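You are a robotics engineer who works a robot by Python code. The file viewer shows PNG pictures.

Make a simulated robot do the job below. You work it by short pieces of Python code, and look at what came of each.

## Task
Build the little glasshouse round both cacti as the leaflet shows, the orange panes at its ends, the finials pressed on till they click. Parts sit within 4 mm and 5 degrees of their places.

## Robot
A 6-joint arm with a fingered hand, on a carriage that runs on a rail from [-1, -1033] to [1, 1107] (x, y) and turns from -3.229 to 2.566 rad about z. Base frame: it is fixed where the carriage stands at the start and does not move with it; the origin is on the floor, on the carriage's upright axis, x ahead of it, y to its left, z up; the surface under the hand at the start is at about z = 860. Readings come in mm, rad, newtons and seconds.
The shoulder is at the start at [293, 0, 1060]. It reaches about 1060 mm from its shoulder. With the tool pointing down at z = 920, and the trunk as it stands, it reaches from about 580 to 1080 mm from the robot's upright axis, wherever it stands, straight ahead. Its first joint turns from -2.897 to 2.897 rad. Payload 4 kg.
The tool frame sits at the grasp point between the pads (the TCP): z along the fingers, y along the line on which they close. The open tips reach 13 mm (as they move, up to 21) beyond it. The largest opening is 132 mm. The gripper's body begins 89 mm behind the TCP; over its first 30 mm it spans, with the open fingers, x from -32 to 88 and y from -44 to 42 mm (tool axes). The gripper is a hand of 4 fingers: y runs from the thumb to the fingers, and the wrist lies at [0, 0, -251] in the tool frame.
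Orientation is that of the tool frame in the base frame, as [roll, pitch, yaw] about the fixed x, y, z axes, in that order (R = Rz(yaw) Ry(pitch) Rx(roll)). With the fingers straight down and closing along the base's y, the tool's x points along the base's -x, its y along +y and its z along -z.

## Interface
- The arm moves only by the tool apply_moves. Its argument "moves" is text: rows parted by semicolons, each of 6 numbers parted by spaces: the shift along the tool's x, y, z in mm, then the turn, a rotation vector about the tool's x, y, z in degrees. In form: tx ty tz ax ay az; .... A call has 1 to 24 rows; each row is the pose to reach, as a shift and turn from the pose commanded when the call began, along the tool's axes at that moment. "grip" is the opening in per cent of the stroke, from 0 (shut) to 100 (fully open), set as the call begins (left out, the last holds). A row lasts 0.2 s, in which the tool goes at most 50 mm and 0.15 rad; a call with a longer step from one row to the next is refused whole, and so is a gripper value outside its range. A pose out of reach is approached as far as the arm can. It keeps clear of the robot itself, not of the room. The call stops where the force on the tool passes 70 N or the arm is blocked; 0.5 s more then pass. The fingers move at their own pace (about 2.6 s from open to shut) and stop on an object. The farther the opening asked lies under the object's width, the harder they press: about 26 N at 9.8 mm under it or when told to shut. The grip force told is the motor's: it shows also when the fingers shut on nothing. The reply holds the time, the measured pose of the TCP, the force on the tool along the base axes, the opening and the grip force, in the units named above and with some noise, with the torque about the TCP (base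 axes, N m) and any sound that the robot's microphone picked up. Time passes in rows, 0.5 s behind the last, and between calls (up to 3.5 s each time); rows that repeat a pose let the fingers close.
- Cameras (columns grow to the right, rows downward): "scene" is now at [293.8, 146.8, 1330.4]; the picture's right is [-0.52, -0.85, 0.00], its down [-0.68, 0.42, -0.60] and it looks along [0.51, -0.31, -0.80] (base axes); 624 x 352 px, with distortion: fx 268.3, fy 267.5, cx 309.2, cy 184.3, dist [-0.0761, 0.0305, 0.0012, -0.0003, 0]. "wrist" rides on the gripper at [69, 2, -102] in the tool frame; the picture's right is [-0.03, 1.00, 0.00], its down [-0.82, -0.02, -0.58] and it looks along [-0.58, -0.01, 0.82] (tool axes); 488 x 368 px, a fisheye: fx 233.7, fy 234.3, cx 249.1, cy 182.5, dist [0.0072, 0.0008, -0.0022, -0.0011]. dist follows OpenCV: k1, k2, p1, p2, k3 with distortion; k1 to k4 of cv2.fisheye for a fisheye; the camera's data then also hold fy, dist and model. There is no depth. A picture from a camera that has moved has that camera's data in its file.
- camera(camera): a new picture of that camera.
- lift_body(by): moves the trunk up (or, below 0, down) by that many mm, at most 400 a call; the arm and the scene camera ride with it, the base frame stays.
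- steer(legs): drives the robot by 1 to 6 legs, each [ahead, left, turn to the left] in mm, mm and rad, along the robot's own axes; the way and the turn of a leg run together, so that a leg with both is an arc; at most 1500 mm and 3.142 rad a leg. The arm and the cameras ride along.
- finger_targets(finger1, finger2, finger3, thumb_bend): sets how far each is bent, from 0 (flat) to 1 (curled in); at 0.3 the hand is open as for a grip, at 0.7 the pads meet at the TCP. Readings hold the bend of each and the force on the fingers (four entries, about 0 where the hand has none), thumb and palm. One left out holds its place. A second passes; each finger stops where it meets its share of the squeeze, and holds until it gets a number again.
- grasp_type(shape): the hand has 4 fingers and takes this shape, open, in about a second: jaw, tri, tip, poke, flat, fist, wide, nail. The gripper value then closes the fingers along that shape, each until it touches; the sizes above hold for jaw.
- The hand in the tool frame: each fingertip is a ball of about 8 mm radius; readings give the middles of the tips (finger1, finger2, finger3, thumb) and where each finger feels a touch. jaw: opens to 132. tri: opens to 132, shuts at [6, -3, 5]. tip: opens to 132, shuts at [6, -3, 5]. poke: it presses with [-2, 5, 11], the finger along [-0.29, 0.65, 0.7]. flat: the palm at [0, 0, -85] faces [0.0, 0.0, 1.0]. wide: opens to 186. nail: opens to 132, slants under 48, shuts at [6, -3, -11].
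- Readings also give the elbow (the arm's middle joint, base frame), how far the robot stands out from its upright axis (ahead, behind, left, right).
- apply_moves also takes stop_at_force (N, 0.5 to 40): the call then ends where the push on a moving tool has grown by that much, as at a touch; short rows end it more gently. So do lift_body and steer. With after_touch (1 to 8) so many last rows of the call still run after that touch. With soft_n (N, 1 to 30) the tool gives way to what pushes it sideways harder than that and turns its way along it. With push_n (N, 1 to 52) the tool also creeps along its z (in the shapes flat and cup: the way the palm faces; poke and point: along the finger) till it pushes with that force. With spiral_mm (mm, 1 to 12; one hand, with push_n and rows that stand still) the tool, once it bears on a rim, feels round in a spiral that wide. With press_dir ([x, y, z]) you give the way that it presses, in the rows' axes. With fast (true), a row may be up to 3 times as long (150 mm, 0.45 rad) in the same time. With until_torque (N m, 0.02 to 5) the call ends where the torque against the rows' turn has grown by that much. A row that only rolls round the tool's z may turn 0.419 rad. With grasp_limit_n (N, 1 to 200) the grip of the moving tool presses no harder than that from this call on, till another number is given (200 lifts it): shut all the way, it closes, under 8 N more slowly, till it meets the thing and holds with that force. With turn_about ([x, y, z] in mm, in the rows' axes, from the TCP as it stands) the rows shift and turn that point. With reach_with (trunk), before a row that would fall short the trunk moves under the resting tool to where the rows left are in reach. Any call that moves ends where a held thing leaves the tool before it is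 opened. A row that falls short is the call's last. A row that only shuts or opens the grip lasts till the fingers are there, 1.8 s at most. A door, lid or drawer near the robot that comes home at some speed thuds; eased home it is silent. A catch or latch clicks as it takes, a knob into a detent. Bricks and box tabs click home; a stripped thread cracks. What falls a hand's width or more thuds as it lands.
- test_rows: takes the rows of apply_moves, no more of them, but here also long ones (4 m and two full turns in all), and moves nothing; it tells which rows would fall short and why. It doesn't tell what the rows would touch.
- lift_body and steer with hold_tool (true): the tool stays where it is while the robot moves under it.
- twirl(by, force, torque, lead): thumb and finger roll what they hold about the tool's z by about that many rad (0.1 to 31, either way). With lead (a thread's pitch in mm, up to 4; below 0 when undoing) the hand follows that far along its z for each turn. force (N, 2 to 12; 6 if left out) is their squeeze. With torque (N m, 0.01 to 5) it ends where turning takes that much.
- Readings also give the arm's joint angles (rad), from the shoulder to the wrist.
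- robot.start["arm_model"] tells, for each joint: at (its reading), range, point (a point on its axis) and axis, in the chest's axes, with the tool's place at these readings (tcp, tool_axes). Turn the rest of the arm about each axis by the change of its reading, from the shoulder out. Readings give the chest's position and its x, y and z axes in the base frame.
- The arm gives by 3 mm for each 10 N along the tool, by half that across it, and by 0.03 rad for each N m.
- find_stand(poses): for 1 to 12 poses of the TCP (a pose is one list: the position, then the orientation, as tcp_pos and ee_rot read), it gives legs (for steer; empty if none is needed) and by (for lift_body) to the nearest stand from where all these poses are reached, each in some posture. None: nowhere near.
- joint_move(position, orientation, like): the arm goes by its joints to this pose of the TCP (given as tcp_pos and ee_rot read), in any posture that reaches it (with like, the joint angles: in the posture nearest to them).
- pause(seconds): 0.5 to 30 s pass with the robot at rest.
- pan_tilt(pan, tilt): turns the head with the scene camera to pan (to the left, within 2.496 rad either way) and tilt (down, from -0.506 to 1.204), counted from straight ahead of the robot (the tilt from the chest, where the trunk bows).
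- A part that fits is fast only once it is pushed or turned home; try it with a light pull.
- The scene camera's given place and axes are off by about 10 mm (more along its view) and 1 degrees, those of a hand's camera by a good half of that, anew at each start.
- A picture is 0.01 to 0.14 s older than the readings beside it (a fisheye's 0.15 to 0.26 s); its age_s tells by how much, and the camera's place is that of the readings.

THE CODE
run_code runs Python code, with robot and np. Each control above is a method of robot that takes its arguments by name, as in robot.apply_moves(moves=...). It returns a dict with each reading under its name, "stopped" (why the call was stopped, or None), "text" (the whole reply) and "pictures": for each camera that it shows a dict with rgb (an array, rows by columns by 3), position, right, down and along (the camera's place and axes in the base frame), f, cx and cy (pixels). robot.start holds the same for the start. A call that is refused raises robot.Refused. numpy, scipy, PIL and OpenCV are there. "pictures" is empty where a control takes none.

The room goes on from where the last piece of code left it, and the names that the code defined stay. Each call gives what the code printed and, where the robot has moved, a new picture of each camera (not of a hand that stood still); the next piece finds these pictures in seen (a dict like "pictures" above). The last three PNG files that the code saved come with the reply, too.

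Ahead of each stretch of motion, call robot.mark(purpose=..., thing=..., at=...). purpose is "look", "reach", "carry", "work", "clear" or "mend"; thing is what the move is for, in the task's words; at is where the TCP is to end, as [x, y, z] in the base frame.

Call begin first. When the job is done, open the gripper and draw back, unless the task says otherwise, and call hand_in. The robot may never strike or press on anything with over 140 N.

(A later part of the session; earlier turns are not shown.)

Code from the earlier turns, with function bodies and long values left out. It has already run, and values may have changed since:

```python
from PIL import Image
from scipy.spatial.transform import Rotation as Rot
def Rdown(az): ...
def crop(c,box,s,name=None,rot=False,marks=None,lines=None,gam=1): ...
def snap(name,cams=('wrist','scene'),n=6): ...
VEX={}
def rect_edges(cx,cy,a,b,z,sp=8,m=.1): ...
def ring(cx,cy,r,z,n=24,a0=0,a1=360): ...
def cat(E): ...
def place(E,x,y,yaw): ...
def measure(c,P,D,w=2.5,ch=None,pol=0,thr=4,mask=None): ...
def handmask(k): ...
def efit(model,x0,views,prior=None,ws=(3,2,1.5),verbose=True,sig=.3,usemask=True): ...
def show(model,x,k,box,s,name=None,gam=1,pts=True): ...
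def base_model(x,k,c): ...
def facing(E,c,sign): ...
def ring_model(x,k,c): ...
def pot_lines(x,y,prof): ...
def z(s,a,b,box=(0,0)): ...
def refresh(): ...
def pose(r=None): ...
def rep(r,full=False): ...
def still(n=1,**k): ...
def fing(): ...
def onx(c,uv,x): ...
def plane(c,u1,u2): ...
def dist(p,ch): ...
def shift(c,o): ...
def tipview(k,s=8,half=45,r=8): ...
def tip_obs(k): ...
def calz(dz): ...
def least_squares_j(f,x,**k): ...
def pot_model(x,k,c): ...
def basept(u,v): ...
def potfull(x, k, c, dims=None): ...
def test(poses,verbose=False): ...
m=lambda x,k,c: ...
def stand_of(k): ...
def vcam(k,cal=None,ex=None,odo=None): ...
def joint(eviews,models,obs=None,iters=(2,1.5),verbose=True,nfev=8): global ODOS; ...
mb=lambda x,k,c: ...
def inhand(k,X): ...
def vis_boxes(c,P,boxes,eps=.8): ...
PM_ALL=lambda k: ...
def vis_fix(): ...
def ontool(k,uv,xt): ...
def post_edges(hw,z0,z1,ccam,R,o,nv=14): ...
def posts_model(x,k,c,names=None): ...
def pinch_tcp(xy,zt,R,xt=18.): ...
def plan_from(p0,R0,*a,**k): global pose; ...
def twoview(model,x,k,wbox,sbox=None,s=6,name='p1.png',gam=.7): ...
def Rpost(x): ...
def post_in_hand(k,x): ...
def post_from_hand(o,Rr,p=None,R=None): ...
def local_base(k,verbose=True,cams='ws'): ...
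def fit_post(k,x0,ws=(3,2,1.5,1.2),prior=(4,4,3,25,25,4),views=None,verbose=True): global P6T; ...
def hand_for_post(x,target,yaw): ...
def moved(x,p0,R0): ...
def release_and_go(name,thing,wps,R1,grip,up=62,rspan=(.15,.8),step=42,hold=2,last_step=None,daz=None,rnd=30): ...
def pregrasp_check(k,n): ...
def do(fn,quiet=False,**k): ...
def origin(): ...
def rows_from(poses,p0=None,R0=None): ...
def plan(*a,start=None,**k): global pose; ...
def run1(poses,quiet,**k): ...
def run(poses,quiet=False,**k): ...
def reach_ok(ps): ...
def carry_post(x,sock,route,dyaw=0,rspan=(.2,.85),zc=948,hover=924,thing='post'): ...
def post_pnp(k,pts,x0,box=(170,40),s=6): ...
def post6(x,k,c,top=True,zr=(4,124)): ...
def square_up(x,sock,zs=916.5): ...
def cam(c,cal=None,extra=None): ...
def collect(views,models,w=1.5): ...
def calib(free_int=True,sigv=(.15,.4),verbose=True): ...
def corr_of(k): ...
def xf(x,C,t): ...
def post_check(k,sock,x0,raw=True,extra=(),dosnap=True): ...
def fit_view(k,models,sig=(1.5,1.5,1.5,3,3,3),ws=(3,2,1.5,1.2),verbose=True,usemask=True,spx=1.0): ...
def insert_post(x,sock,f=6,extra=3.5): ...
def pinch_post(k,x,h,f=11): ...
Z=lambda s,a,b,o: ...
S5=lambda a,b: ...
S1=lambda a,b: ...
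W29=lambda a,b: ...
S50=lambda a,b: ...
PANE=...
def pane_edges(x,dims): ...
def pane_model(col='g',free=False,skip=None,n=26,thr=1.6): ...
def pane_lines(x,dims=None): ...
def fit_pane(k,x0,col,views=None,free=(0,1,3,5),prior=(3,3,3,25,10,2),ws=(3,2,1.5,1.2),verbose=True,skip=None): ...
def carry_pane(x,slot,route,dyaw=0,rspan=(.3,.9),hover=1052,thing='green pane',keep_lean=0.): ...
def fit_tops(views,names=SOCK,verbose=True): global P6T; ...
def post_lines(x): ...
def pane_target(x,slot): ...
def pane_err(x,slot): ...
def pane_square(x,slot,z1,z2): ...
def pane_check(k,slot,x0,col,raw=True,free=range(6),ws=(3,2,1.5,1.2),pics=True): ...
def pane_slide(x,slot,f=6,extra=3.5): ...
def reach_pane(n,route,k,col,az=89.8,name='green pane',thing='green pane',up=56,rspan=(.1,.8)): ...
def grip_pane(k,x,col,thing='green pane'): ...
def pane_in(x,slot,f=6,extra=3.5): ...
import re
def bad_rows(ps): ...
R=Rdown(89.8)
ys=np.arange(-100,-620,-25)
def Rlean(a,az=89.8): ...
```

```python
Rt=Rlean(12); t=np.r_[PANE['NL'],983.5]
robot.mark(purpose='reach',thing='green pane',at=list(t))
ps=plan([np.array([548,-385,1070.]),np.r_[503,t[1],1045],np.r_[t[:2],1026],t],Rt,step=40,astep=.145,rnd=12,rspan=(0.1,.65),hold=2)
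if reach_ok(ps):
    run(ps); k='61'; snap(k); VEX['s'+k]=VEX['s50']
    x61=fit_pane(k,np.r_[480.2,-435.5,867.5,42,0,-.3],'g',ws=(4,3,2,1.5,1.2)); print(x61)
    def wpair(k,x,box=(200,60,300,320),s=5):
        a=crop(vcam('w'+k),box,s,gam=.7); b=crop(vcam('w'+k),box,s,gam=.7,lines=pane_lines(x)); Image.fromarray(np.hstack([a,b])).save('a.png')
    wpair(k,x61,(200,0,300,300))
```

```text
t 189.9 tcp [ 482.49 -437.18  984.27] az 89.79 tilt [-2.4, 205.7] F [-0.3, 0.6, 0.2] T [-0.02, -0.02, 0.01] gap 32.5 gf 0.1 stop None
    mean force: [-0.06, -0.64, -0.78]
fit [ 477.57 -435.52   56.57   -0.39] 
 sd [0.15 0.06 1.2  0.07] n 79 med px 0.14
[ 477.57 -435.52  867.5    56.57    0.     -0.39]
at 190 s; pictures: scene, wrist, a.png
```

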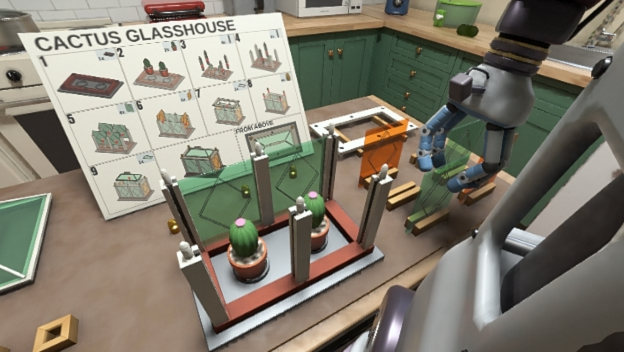

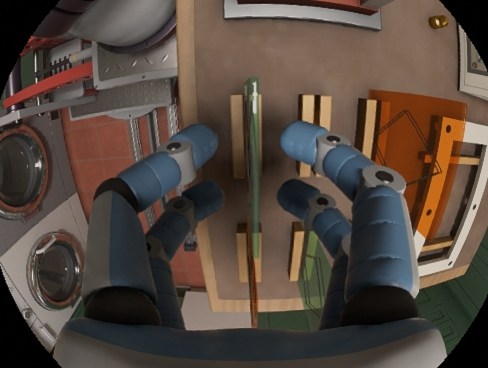

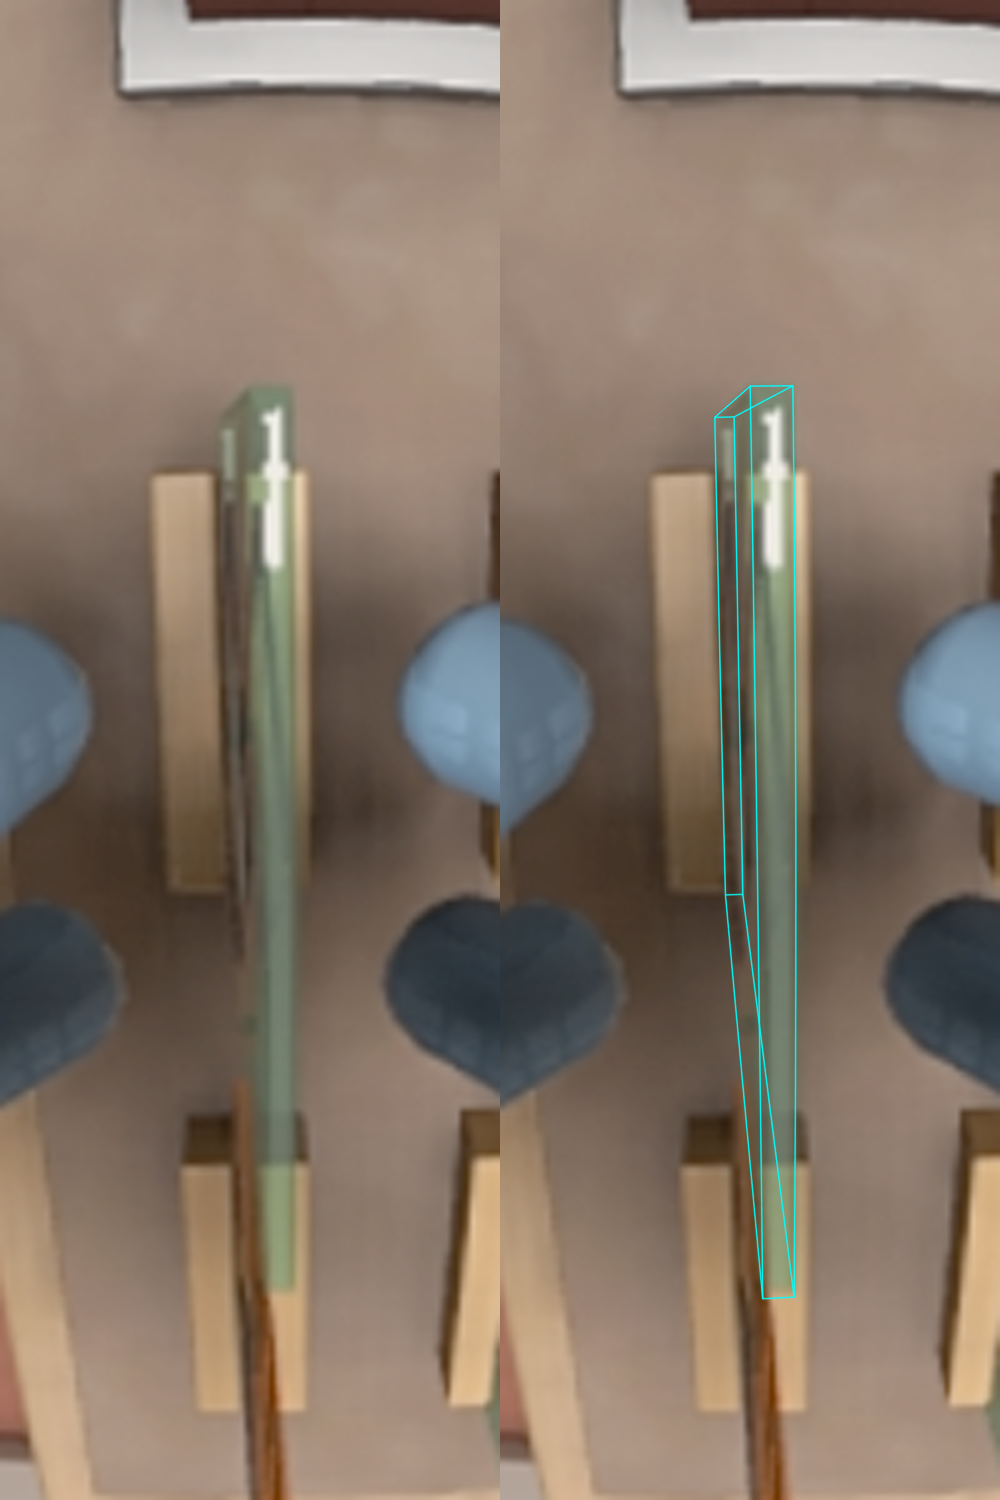

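```python
x62=grip_pane('62',x61+[1.3,-.3,0,0,0,0],'g'); wpair('62',x62,(200,40,300,280))
```

```text
t 192.2 tcp [ 480.47 -435.    982.95] az 89.64 tilt [-3.8, 206.2] F [0.2, -0.2, 0.0] T [-0.04, 0.02, -0.05] gap 0.9 gf 16.0 stop None
    mean force: [0.05, -0.02, 0.18]
    touch: [[18.1, 1.9, 4.7], [-17.8, 2.0, 3.8], [-18.5, -1.8, 5.4], [19.3, -1.5, 3.6]]
   tips [[18.2, 7.1, 4.8], [-17.7, 7.1, 4.2], [-18.1, -6.7, 5.5], [19.2, -6.9, 3.8]] ff [15.3, 12.9, 14.5, 0.1, 13.5, 0.1] bend [0.71, 0.7, 0.71, 0.69]
fit [ 475.22 -434.75   39.82    0.76] 
 sd [0.07 0.08 0.72 0.05] n 71 med px 0.06
   pane [ 475.22 -434.75  868.5    39.82    0.      0.76]
at 192 s; pictures: scene, wrist, a.png
```

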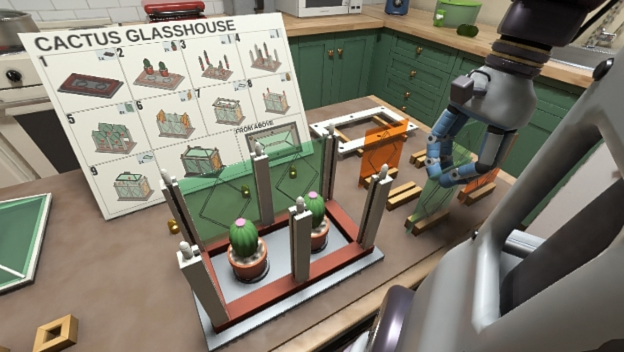

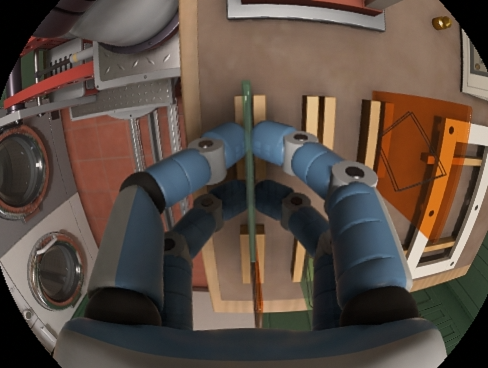

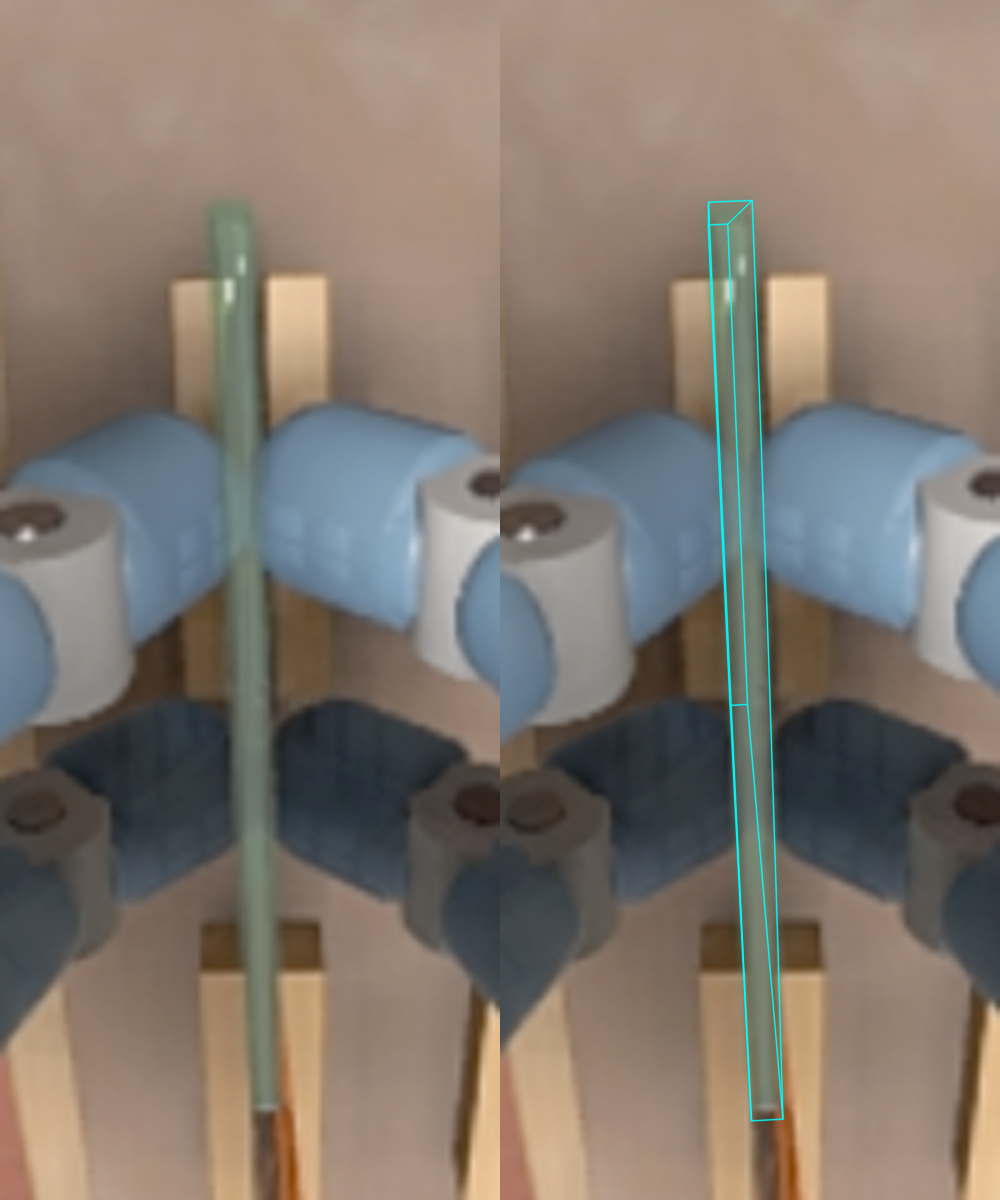

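```python
x62=np.r_[479.3,-434.9,868.5,8,0,.76]
xp=carry_pane(x62,'NR',[(522,-430,950),(523,-385,1056),(497,-290,1058)])
print(xp)
if xp is not None: x63=pane_check('63','NR',xp,'g',ws=(4,3,2,1.5,1.2))
```

```text
rows 15
t 195.6 tcp [ 486.46 -241.91 1167.26] az 88.79 tilt [6.1, 210.1] F [-0.1, 0.0, -1.6] T [0.0, 0.02, 0.02] gap 0.9 gf 15.7 stop None
    mean force: [0.04, 0.01, -1.0]
    touch: [[17.6, 1.0, 5.3], [-19.4, 3.2, 3.9], [-18.3, -1.3, 5.2], [19.3, -2.2, 3.7]]
   tips [[18.2, 7.1, 4.8], [-17.7, 7.1, 4.2], [-18.1, -5.9, 4.9], [19.2, -6.9, 3.8]] ff [14.8, 13.6, 14.1, 0.0, 14.3, 0.1] bend [0.71, 0.7, 0.71, 0.69]
[ 486.06 -241.33 1052.8     1.28   -4.04   -0.18]
   view w63 dpos [0.04 0.1  0.26] drot [ 0.    0.23 -0.32] n 126 med 0.18
fit [ 486.74 -240.78 1053.87   -5.     -7.58    0.58] 
 sd [0.18 0.19 0.17 1.42 1.67 0.08] n 99 med px 0.19
   pane [ 486.74 -240.78 1053.87   -5.     -7.58    0.58] err [ 0.09 -0.32] yaw err 0.78
at 196 s; pictures: scene, wrist, a.png, b.png
```

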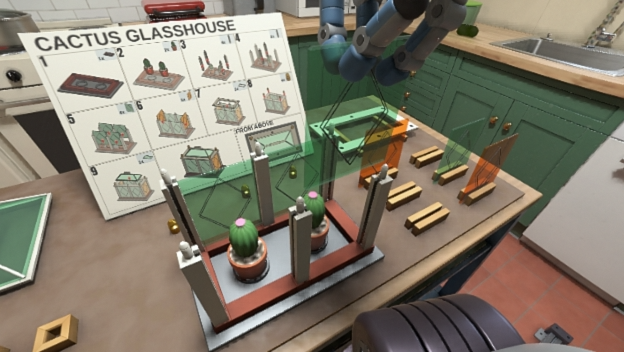

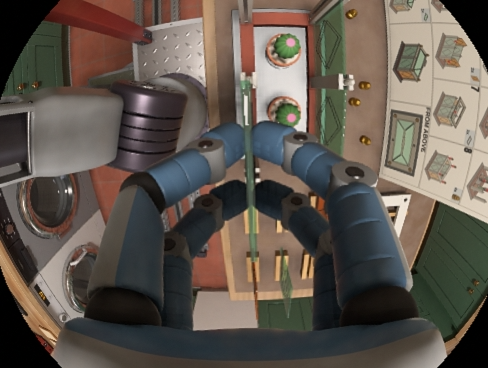

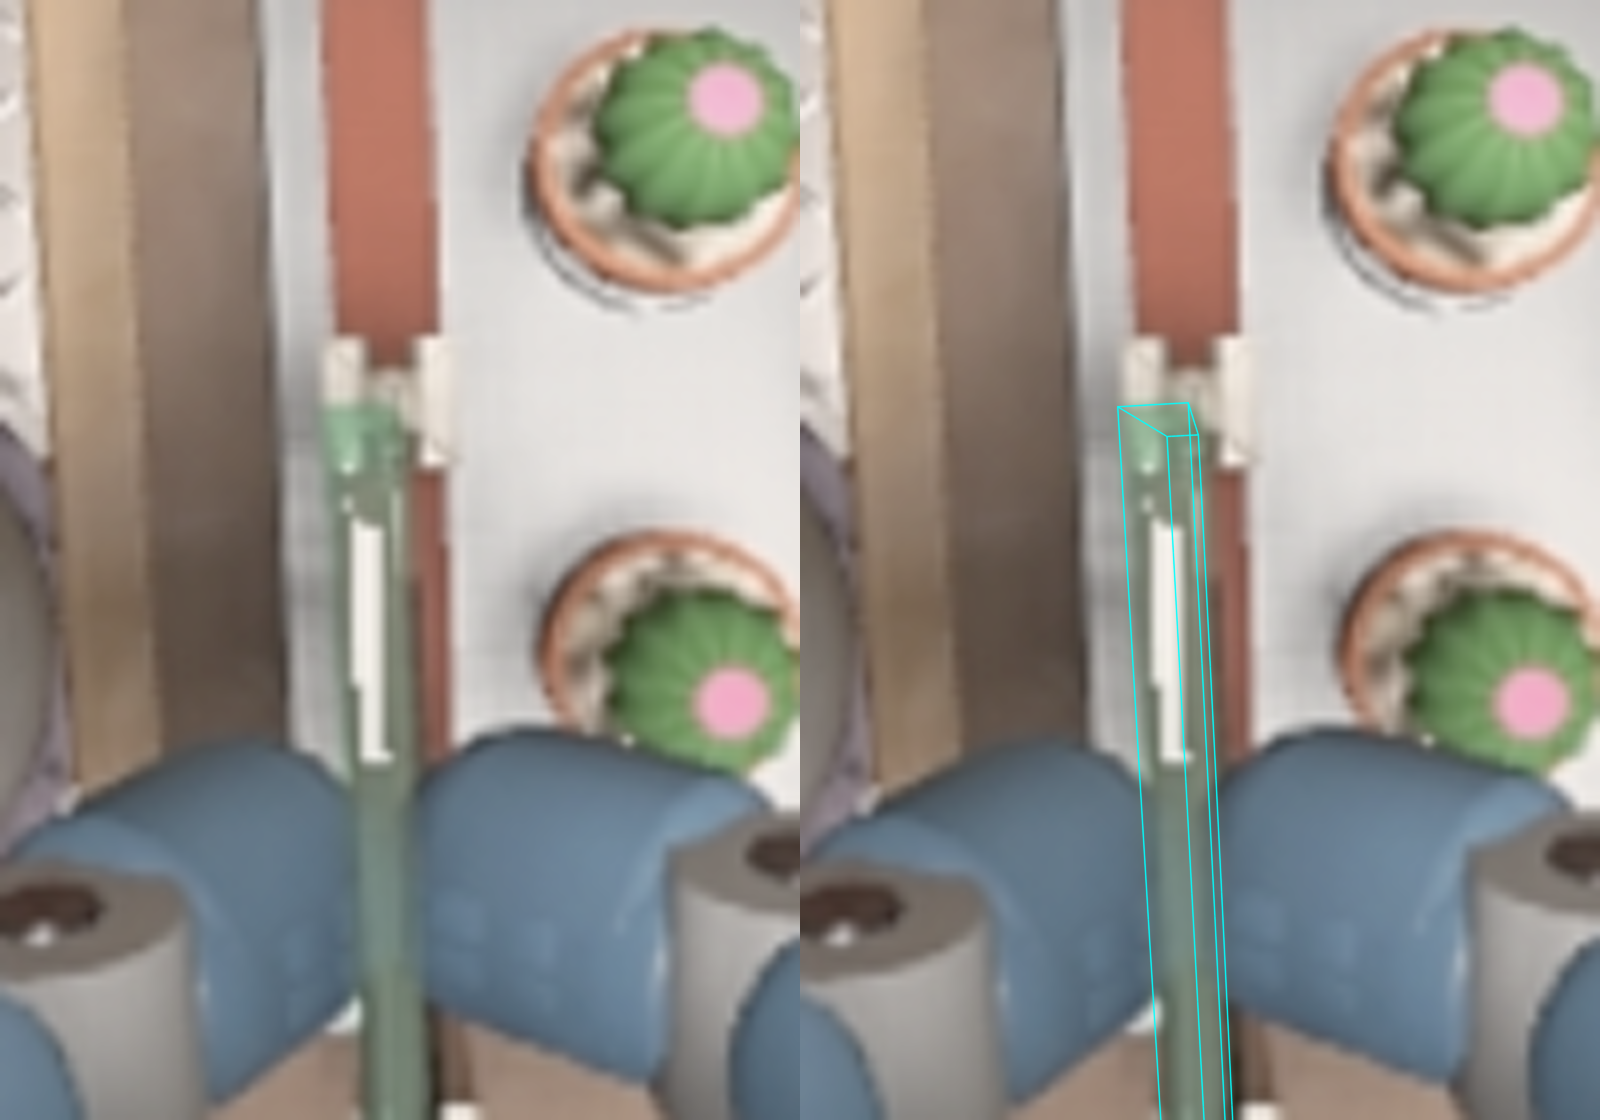

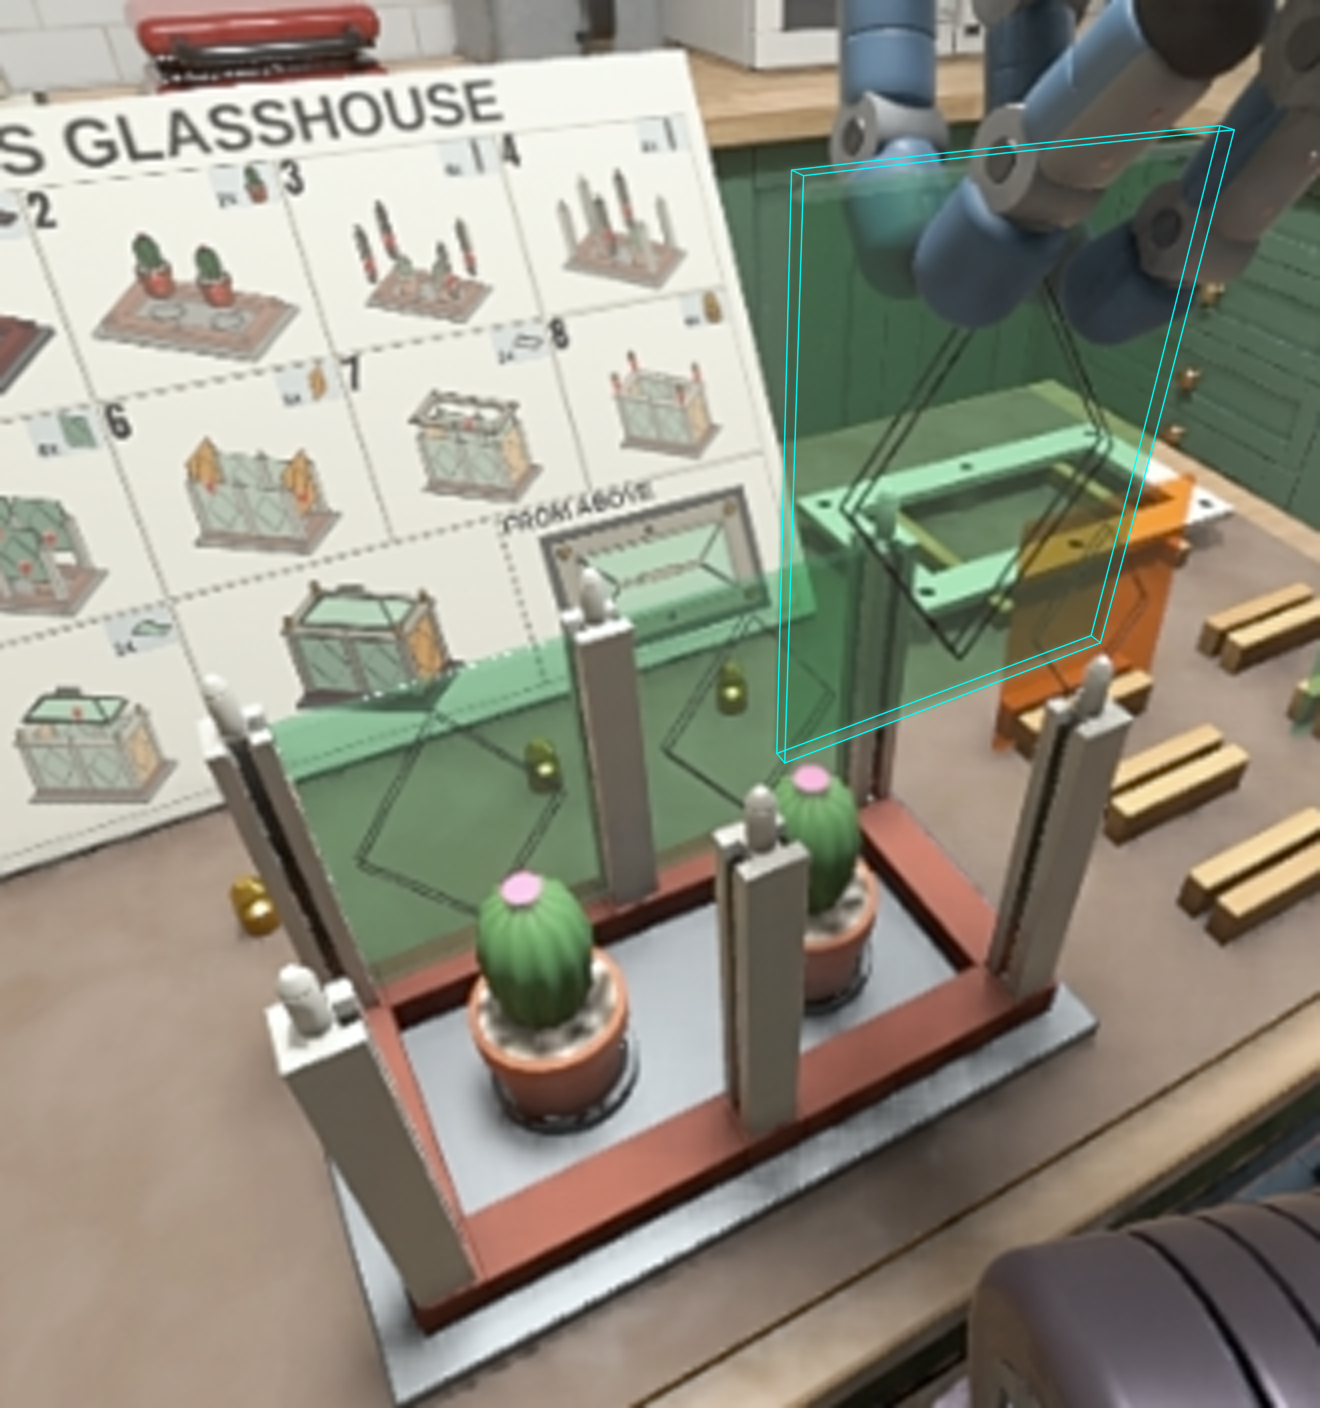

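```python
xq=pane_in(x63,'NR'); fing(); print(xq)
def after(k):
    snap(k); VEX['s'+k]=VEX['s50']
    crop(vcam('w'+k),(190,20,310,330),4,'a.png',gam=.7); crop(vcam('s'+k),(140,100,440,352),5,'b.png',gam=.8)
after('64')
```

```text
shift [ 0.47  1.18 -3.86]
t 203.0 tcp [ 486.7  -239.9  1011.05] az 88.35 tilt [3.9, 203.9] F [-0.1, -0.6, 1.3] T [0.05, -0.01, 0.01] gap 0.9 gf 15.6 stop stopped in row 23: the force on the tool changed by as much as was asked; the commanded pose now lies on the row's line, as far along as the tool got
    touch: [[18.6, 2.6, 5.5], [-18.4, 2.9, 3.9], [-18.0, -1.1, 4.9], [18.7, -2.0, 4.1]]
    stopped in row 23: the force on the tool changed by as much as was asked; the commanded pose now lies on the row's line, as far along as the tool got
   went down 156.2 of 158.1
   tips [[17.7, 5.9, 5.1], [-18.2, 6.9, 3.3], [-18.1, -5.9, 4.9], [19.2, -6.9, 3.8]] ff [15.4, 14.4, 14.6, 0.0, 15.1, 0.1] bend [0.71, 0.71, 0.71, 0.69]
[ 486.56 -239.48  897.66   -1.27   -1.29    0.19]
at 203 s; pictures: scene, wrist, a.png, b.png
```

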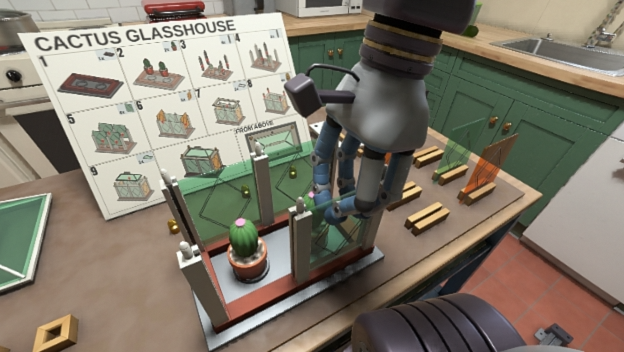

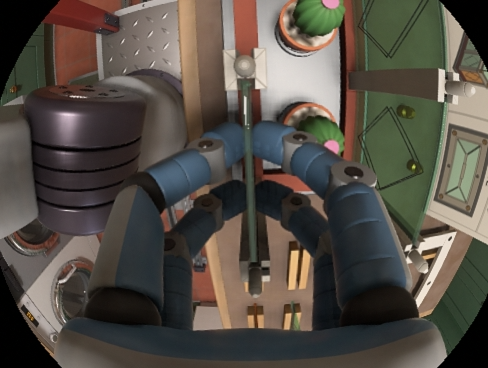

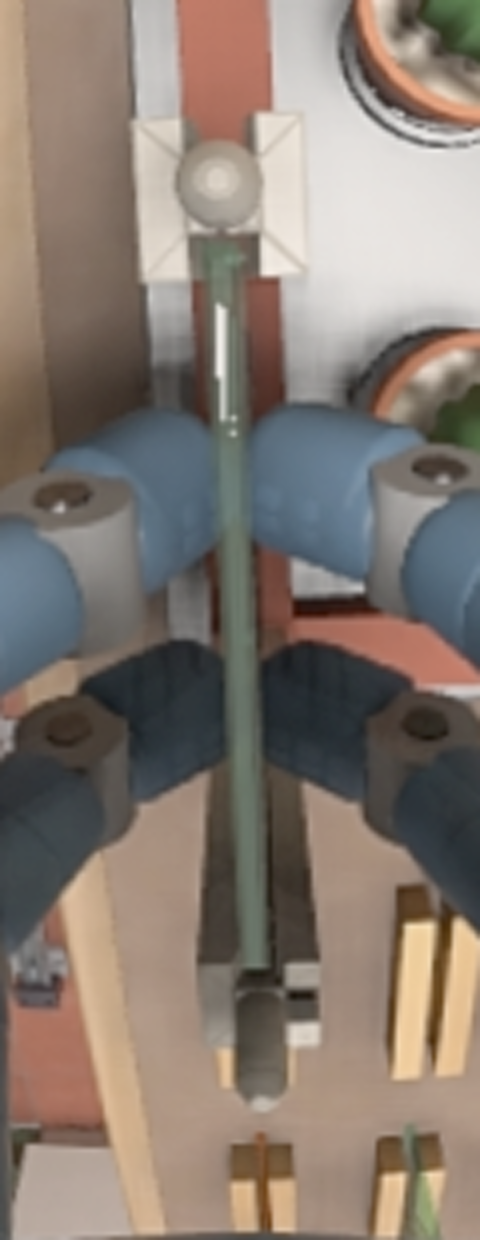

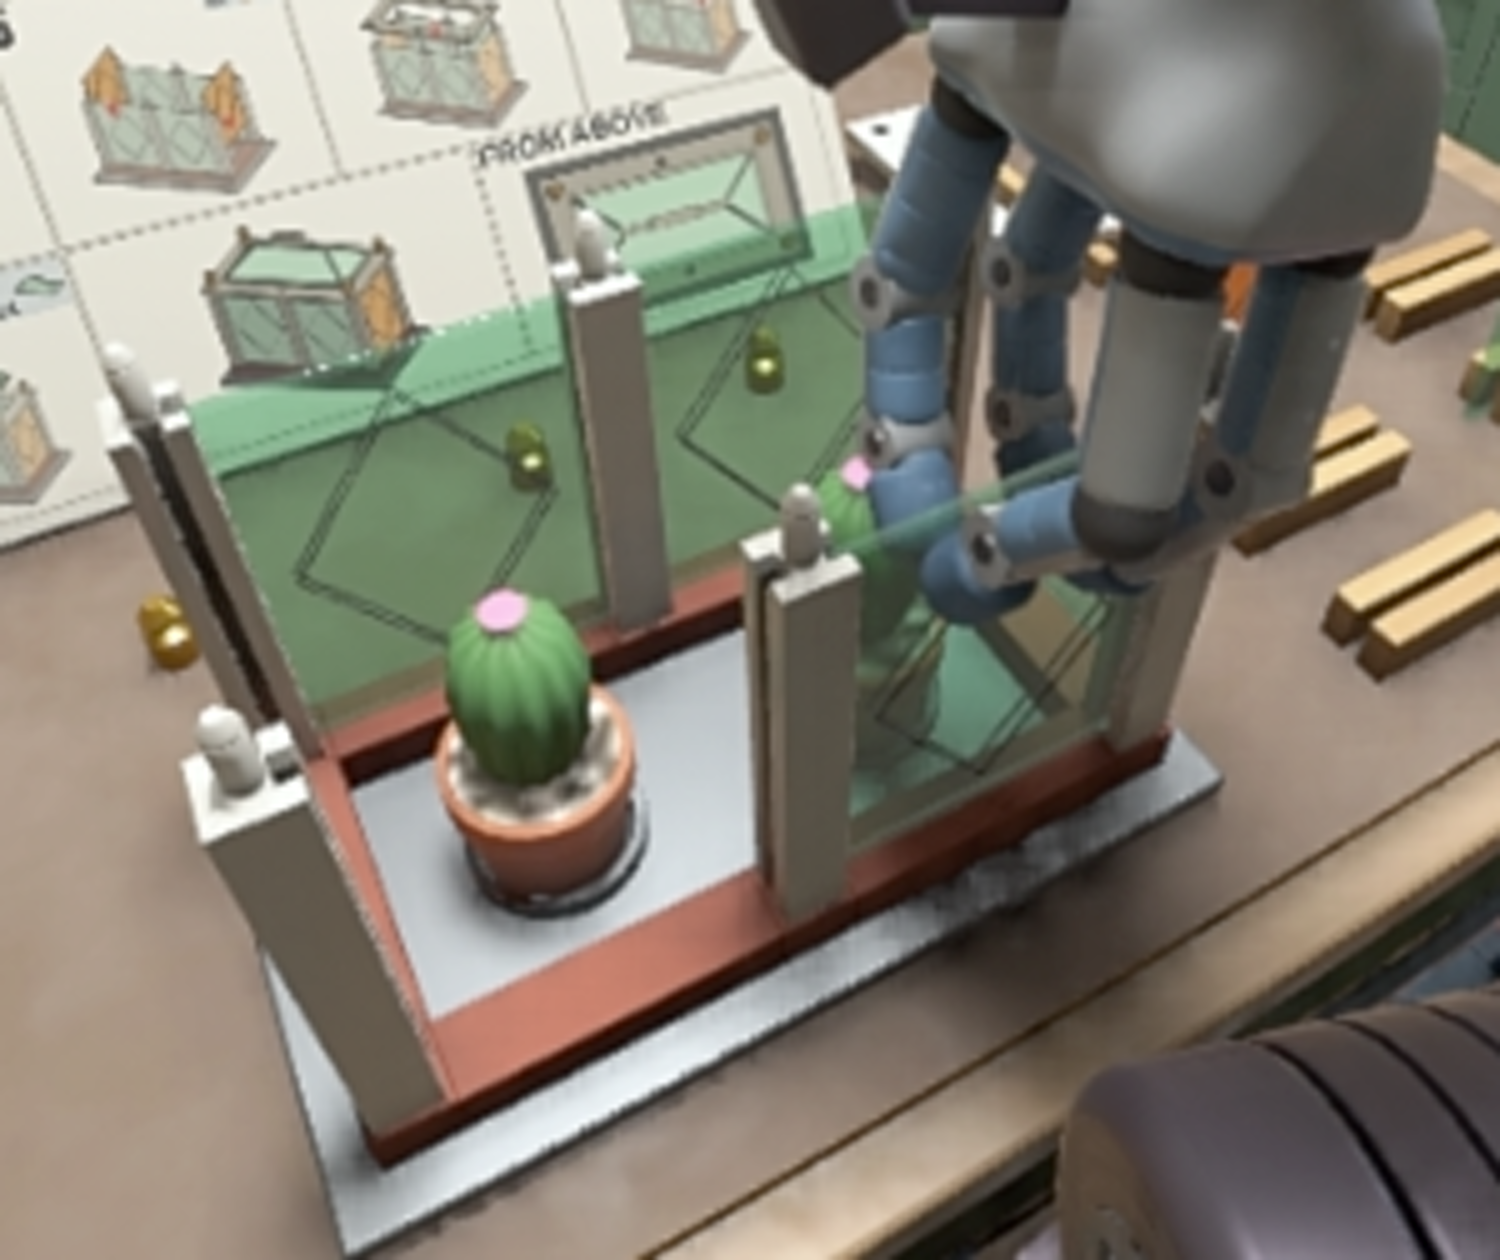

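```python
x65=reach_pane('MR',[(540,-365,1074)],'65','g',up=62,rspan=(.2,.8))
```

```text
t 208.0 tcp [ 540.2  -582.42  987.39] az 89.65 tilt [1.3, -6.4] F [0.6, 1.1, 0.5] T [0.03, 0.0, -0.01] gap 32.2 gf 0.0 stop None
    mean force: [0.01, -0.23, -0.51]
fit [ 543.04 -580.07   50.72   -0.37] 
 sd [0.08 0.11 0.72 0.06] n 103 med px 0.15
   pane [ 543.04 -580.07  867.5    50.72    0.     -0.37] hand [ 540.2  -582.42  987.39]
at 208 s; pictures: scene, wrist, a.png
```

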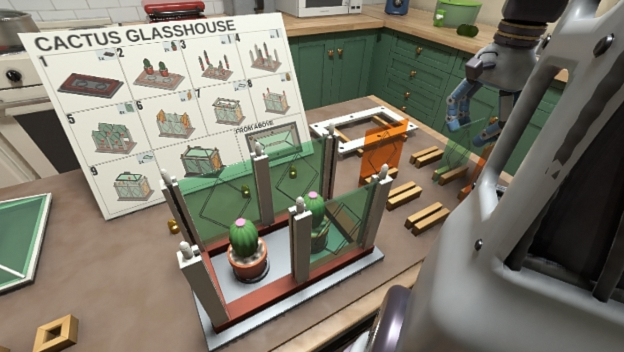

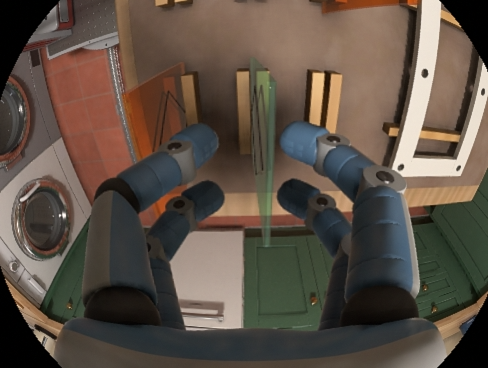

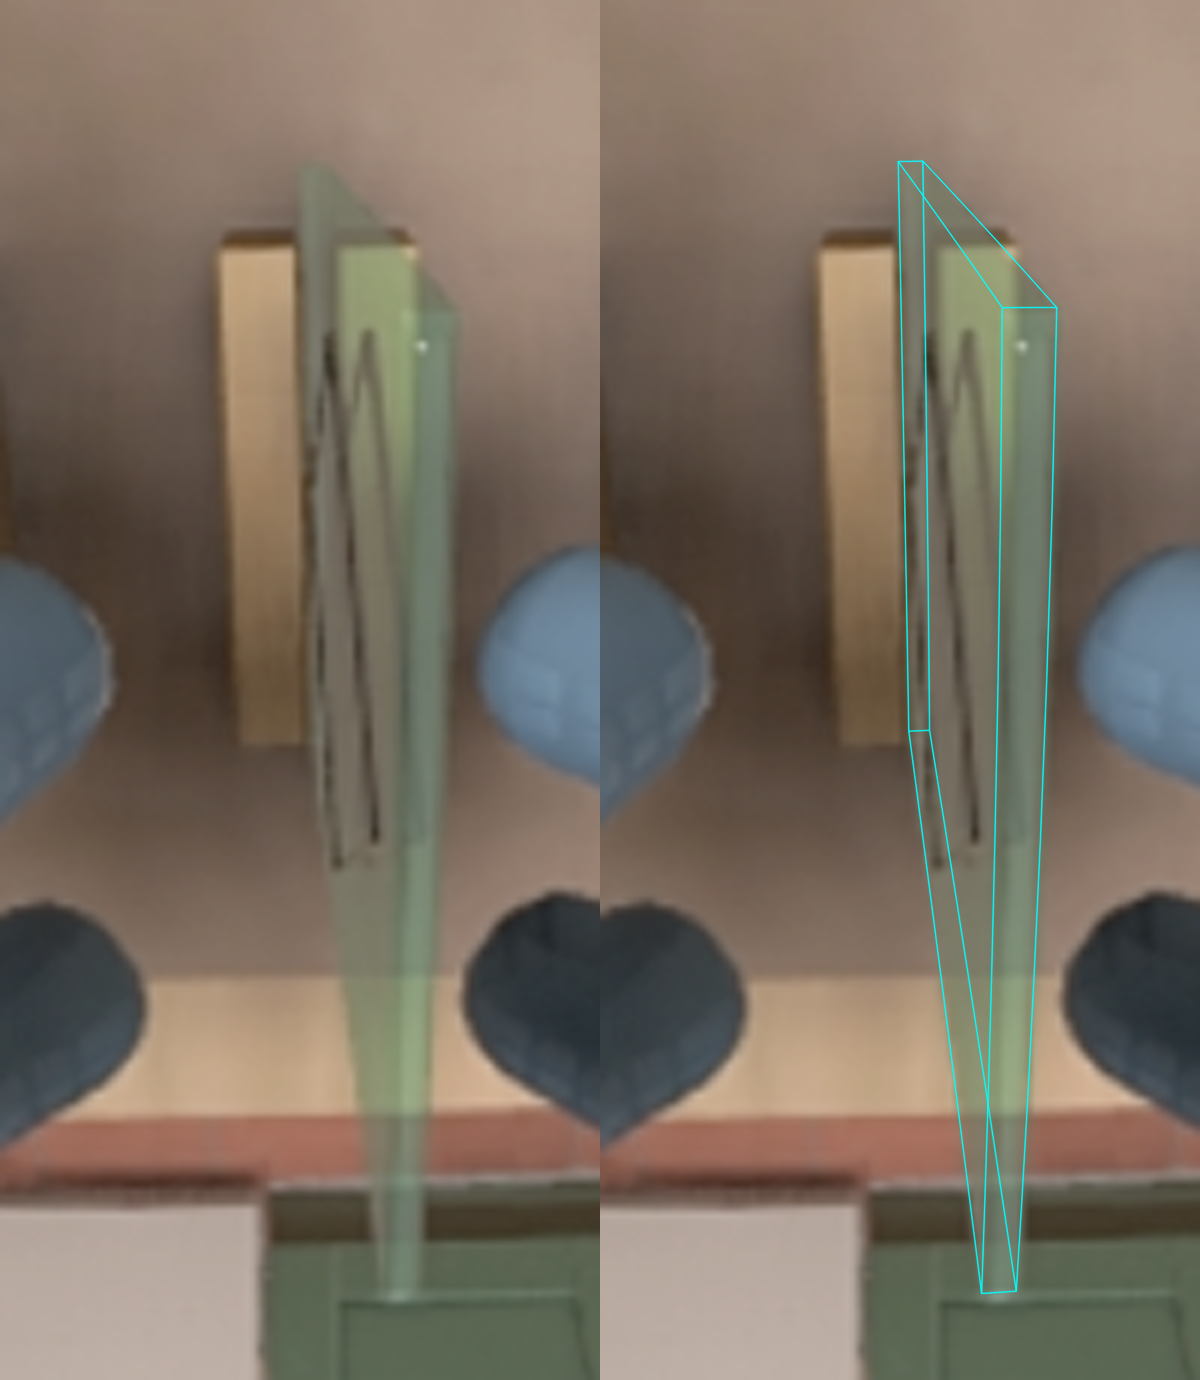

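```python
x66=grip_pane('66',x65+[.5,-.3,0,0,0,0],'g')
```

```text
t 210.2 tcp [ 543.83 -578.9   986.91] az 89.74 tilt [2.4, -7.0] F [0.0, 0.8, 0.1] T [-0.02, 0.0, 0.02] gap 0.0 gf 15.5 stop None
    mean force: [-0.02, -0.04, 0.29]
    touch: [[17.1, 1.6, 5.7], [-17.7, 1.5, 5.0], [-17.8, -2.1, 4.2], [19.0, -2.2, 5.2]]
   tips [[17.8, 6.8, 4.6], [-18.4, 6.6, 5.1], [-17.7, -7.3, 4.2], [19.3, -6.4, 4.8]] ff [15.0, 14.1, 13.8, 0.0, 15.3, 0.1] bend [0.7, 0.71, 0.7, 0.71]
fit [ 543.   -579.5     2.85   -1.07] 
 sd [0.12 0.29 0.92 0.07] n 87 med px 0.19
   pane [ 543.   -579.5   868.5     2.85    0.     -1.07]
at 210 s; pictures: scene, wrist, a.png
```

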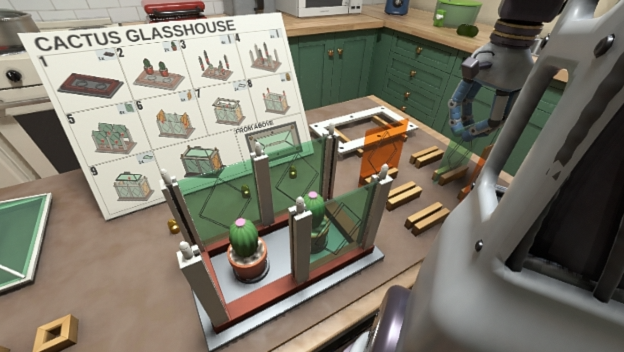

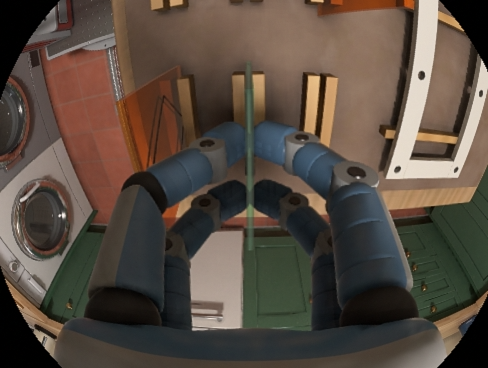

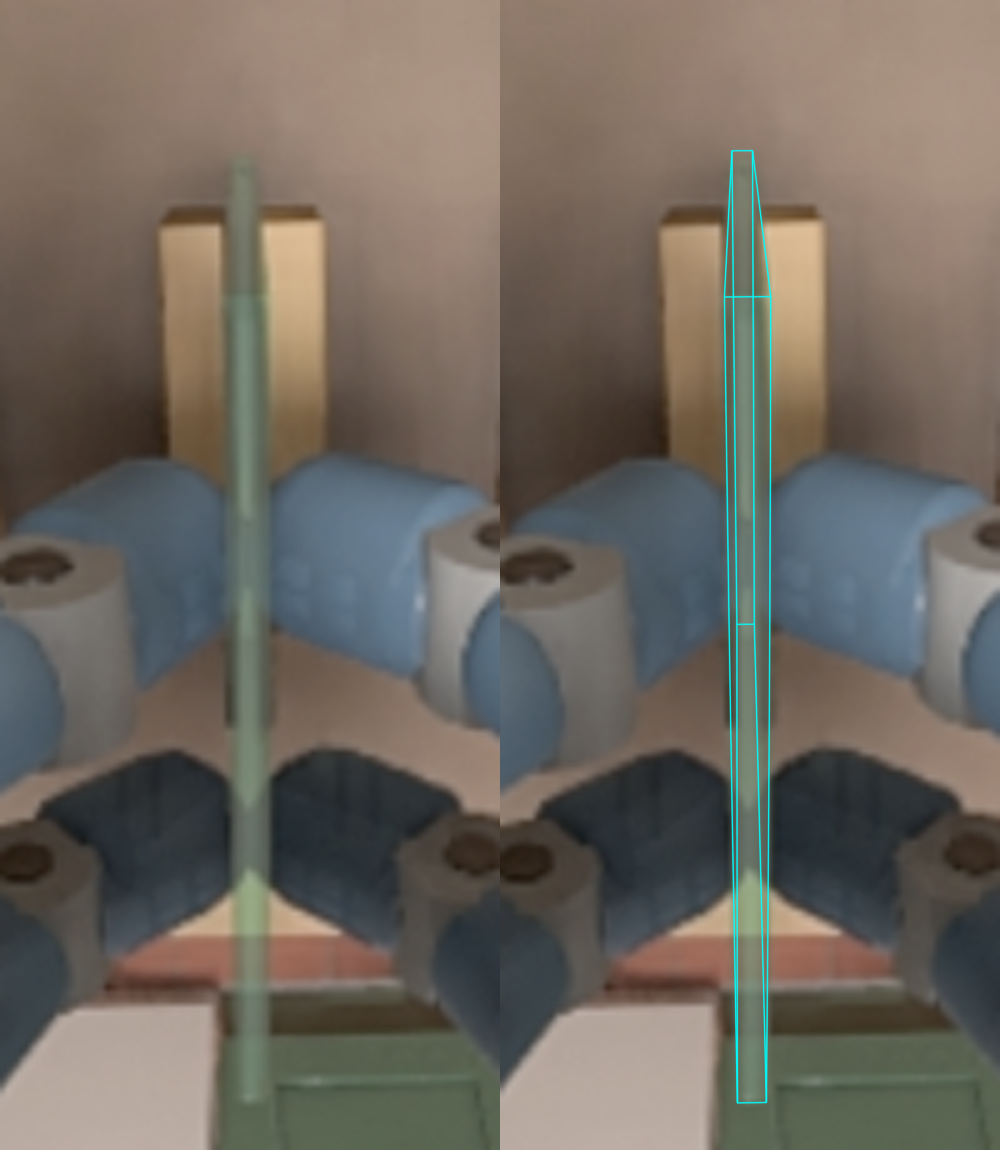

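```python
xp=carry_pane(x66+[.2,-.3,0,0,0,.2],'NL',[(543,-560,935),(540,-385,1057),(503,-215,1058)])
print(xp)
if xp is not None: x67=pane_check('67','NL',xp,'g',ws=(4,3,2,1.5,1.2))
```

```text
rows 21
t 214.6 tcp [ 489.3  -130.69 1171.56] az 90.23 tilt [7.0, -9.0] F [0.4, -0.1, -0.6] T [0.02, 0.01, 0.03] gap 0.0 gf 15.8 stop None
    mean force: [0.07, 0.46, -1.16]
    touch: [[18.4, 2.6, 4.1], [-17.9, 1.3, 5.1], [-19.0, -2.7, 5.0], [19.1, -1.5, 5.2]]
   tips [[17.8, 6.8, 4.6], [-17.7, 5.7, 5.3], [-18.1, -7.8, 5.3], [19.3, -6.4, 4.8]] ff [15.0, 13.7, 13.5, 0.0, 15.3, 0.0] bend [0.71, 0.71, 0.7, 0.71]
[ 489.2  -131.85 1053.15   -1.63    2.12   -0.37]
   view w67 dpos [-0.05 -0.2   1.23] drot [-0.66 -0.43 -0.98] n 107 med 0.17
fit [ 488.29 -131.97 1056.      2.41    4.09   -0.9 ] 
 sd [0.1  0.1  0.11 0.88 1.12 0.06] n 152 med px 0.18
   pane [ 488.29 -131.97 1056.      2.41    4.09   -0.9 ] err [ 1.26 -1.51] yaw err -0.70
at 215 s; pictures: scene, wrist, a.png, b.png
```

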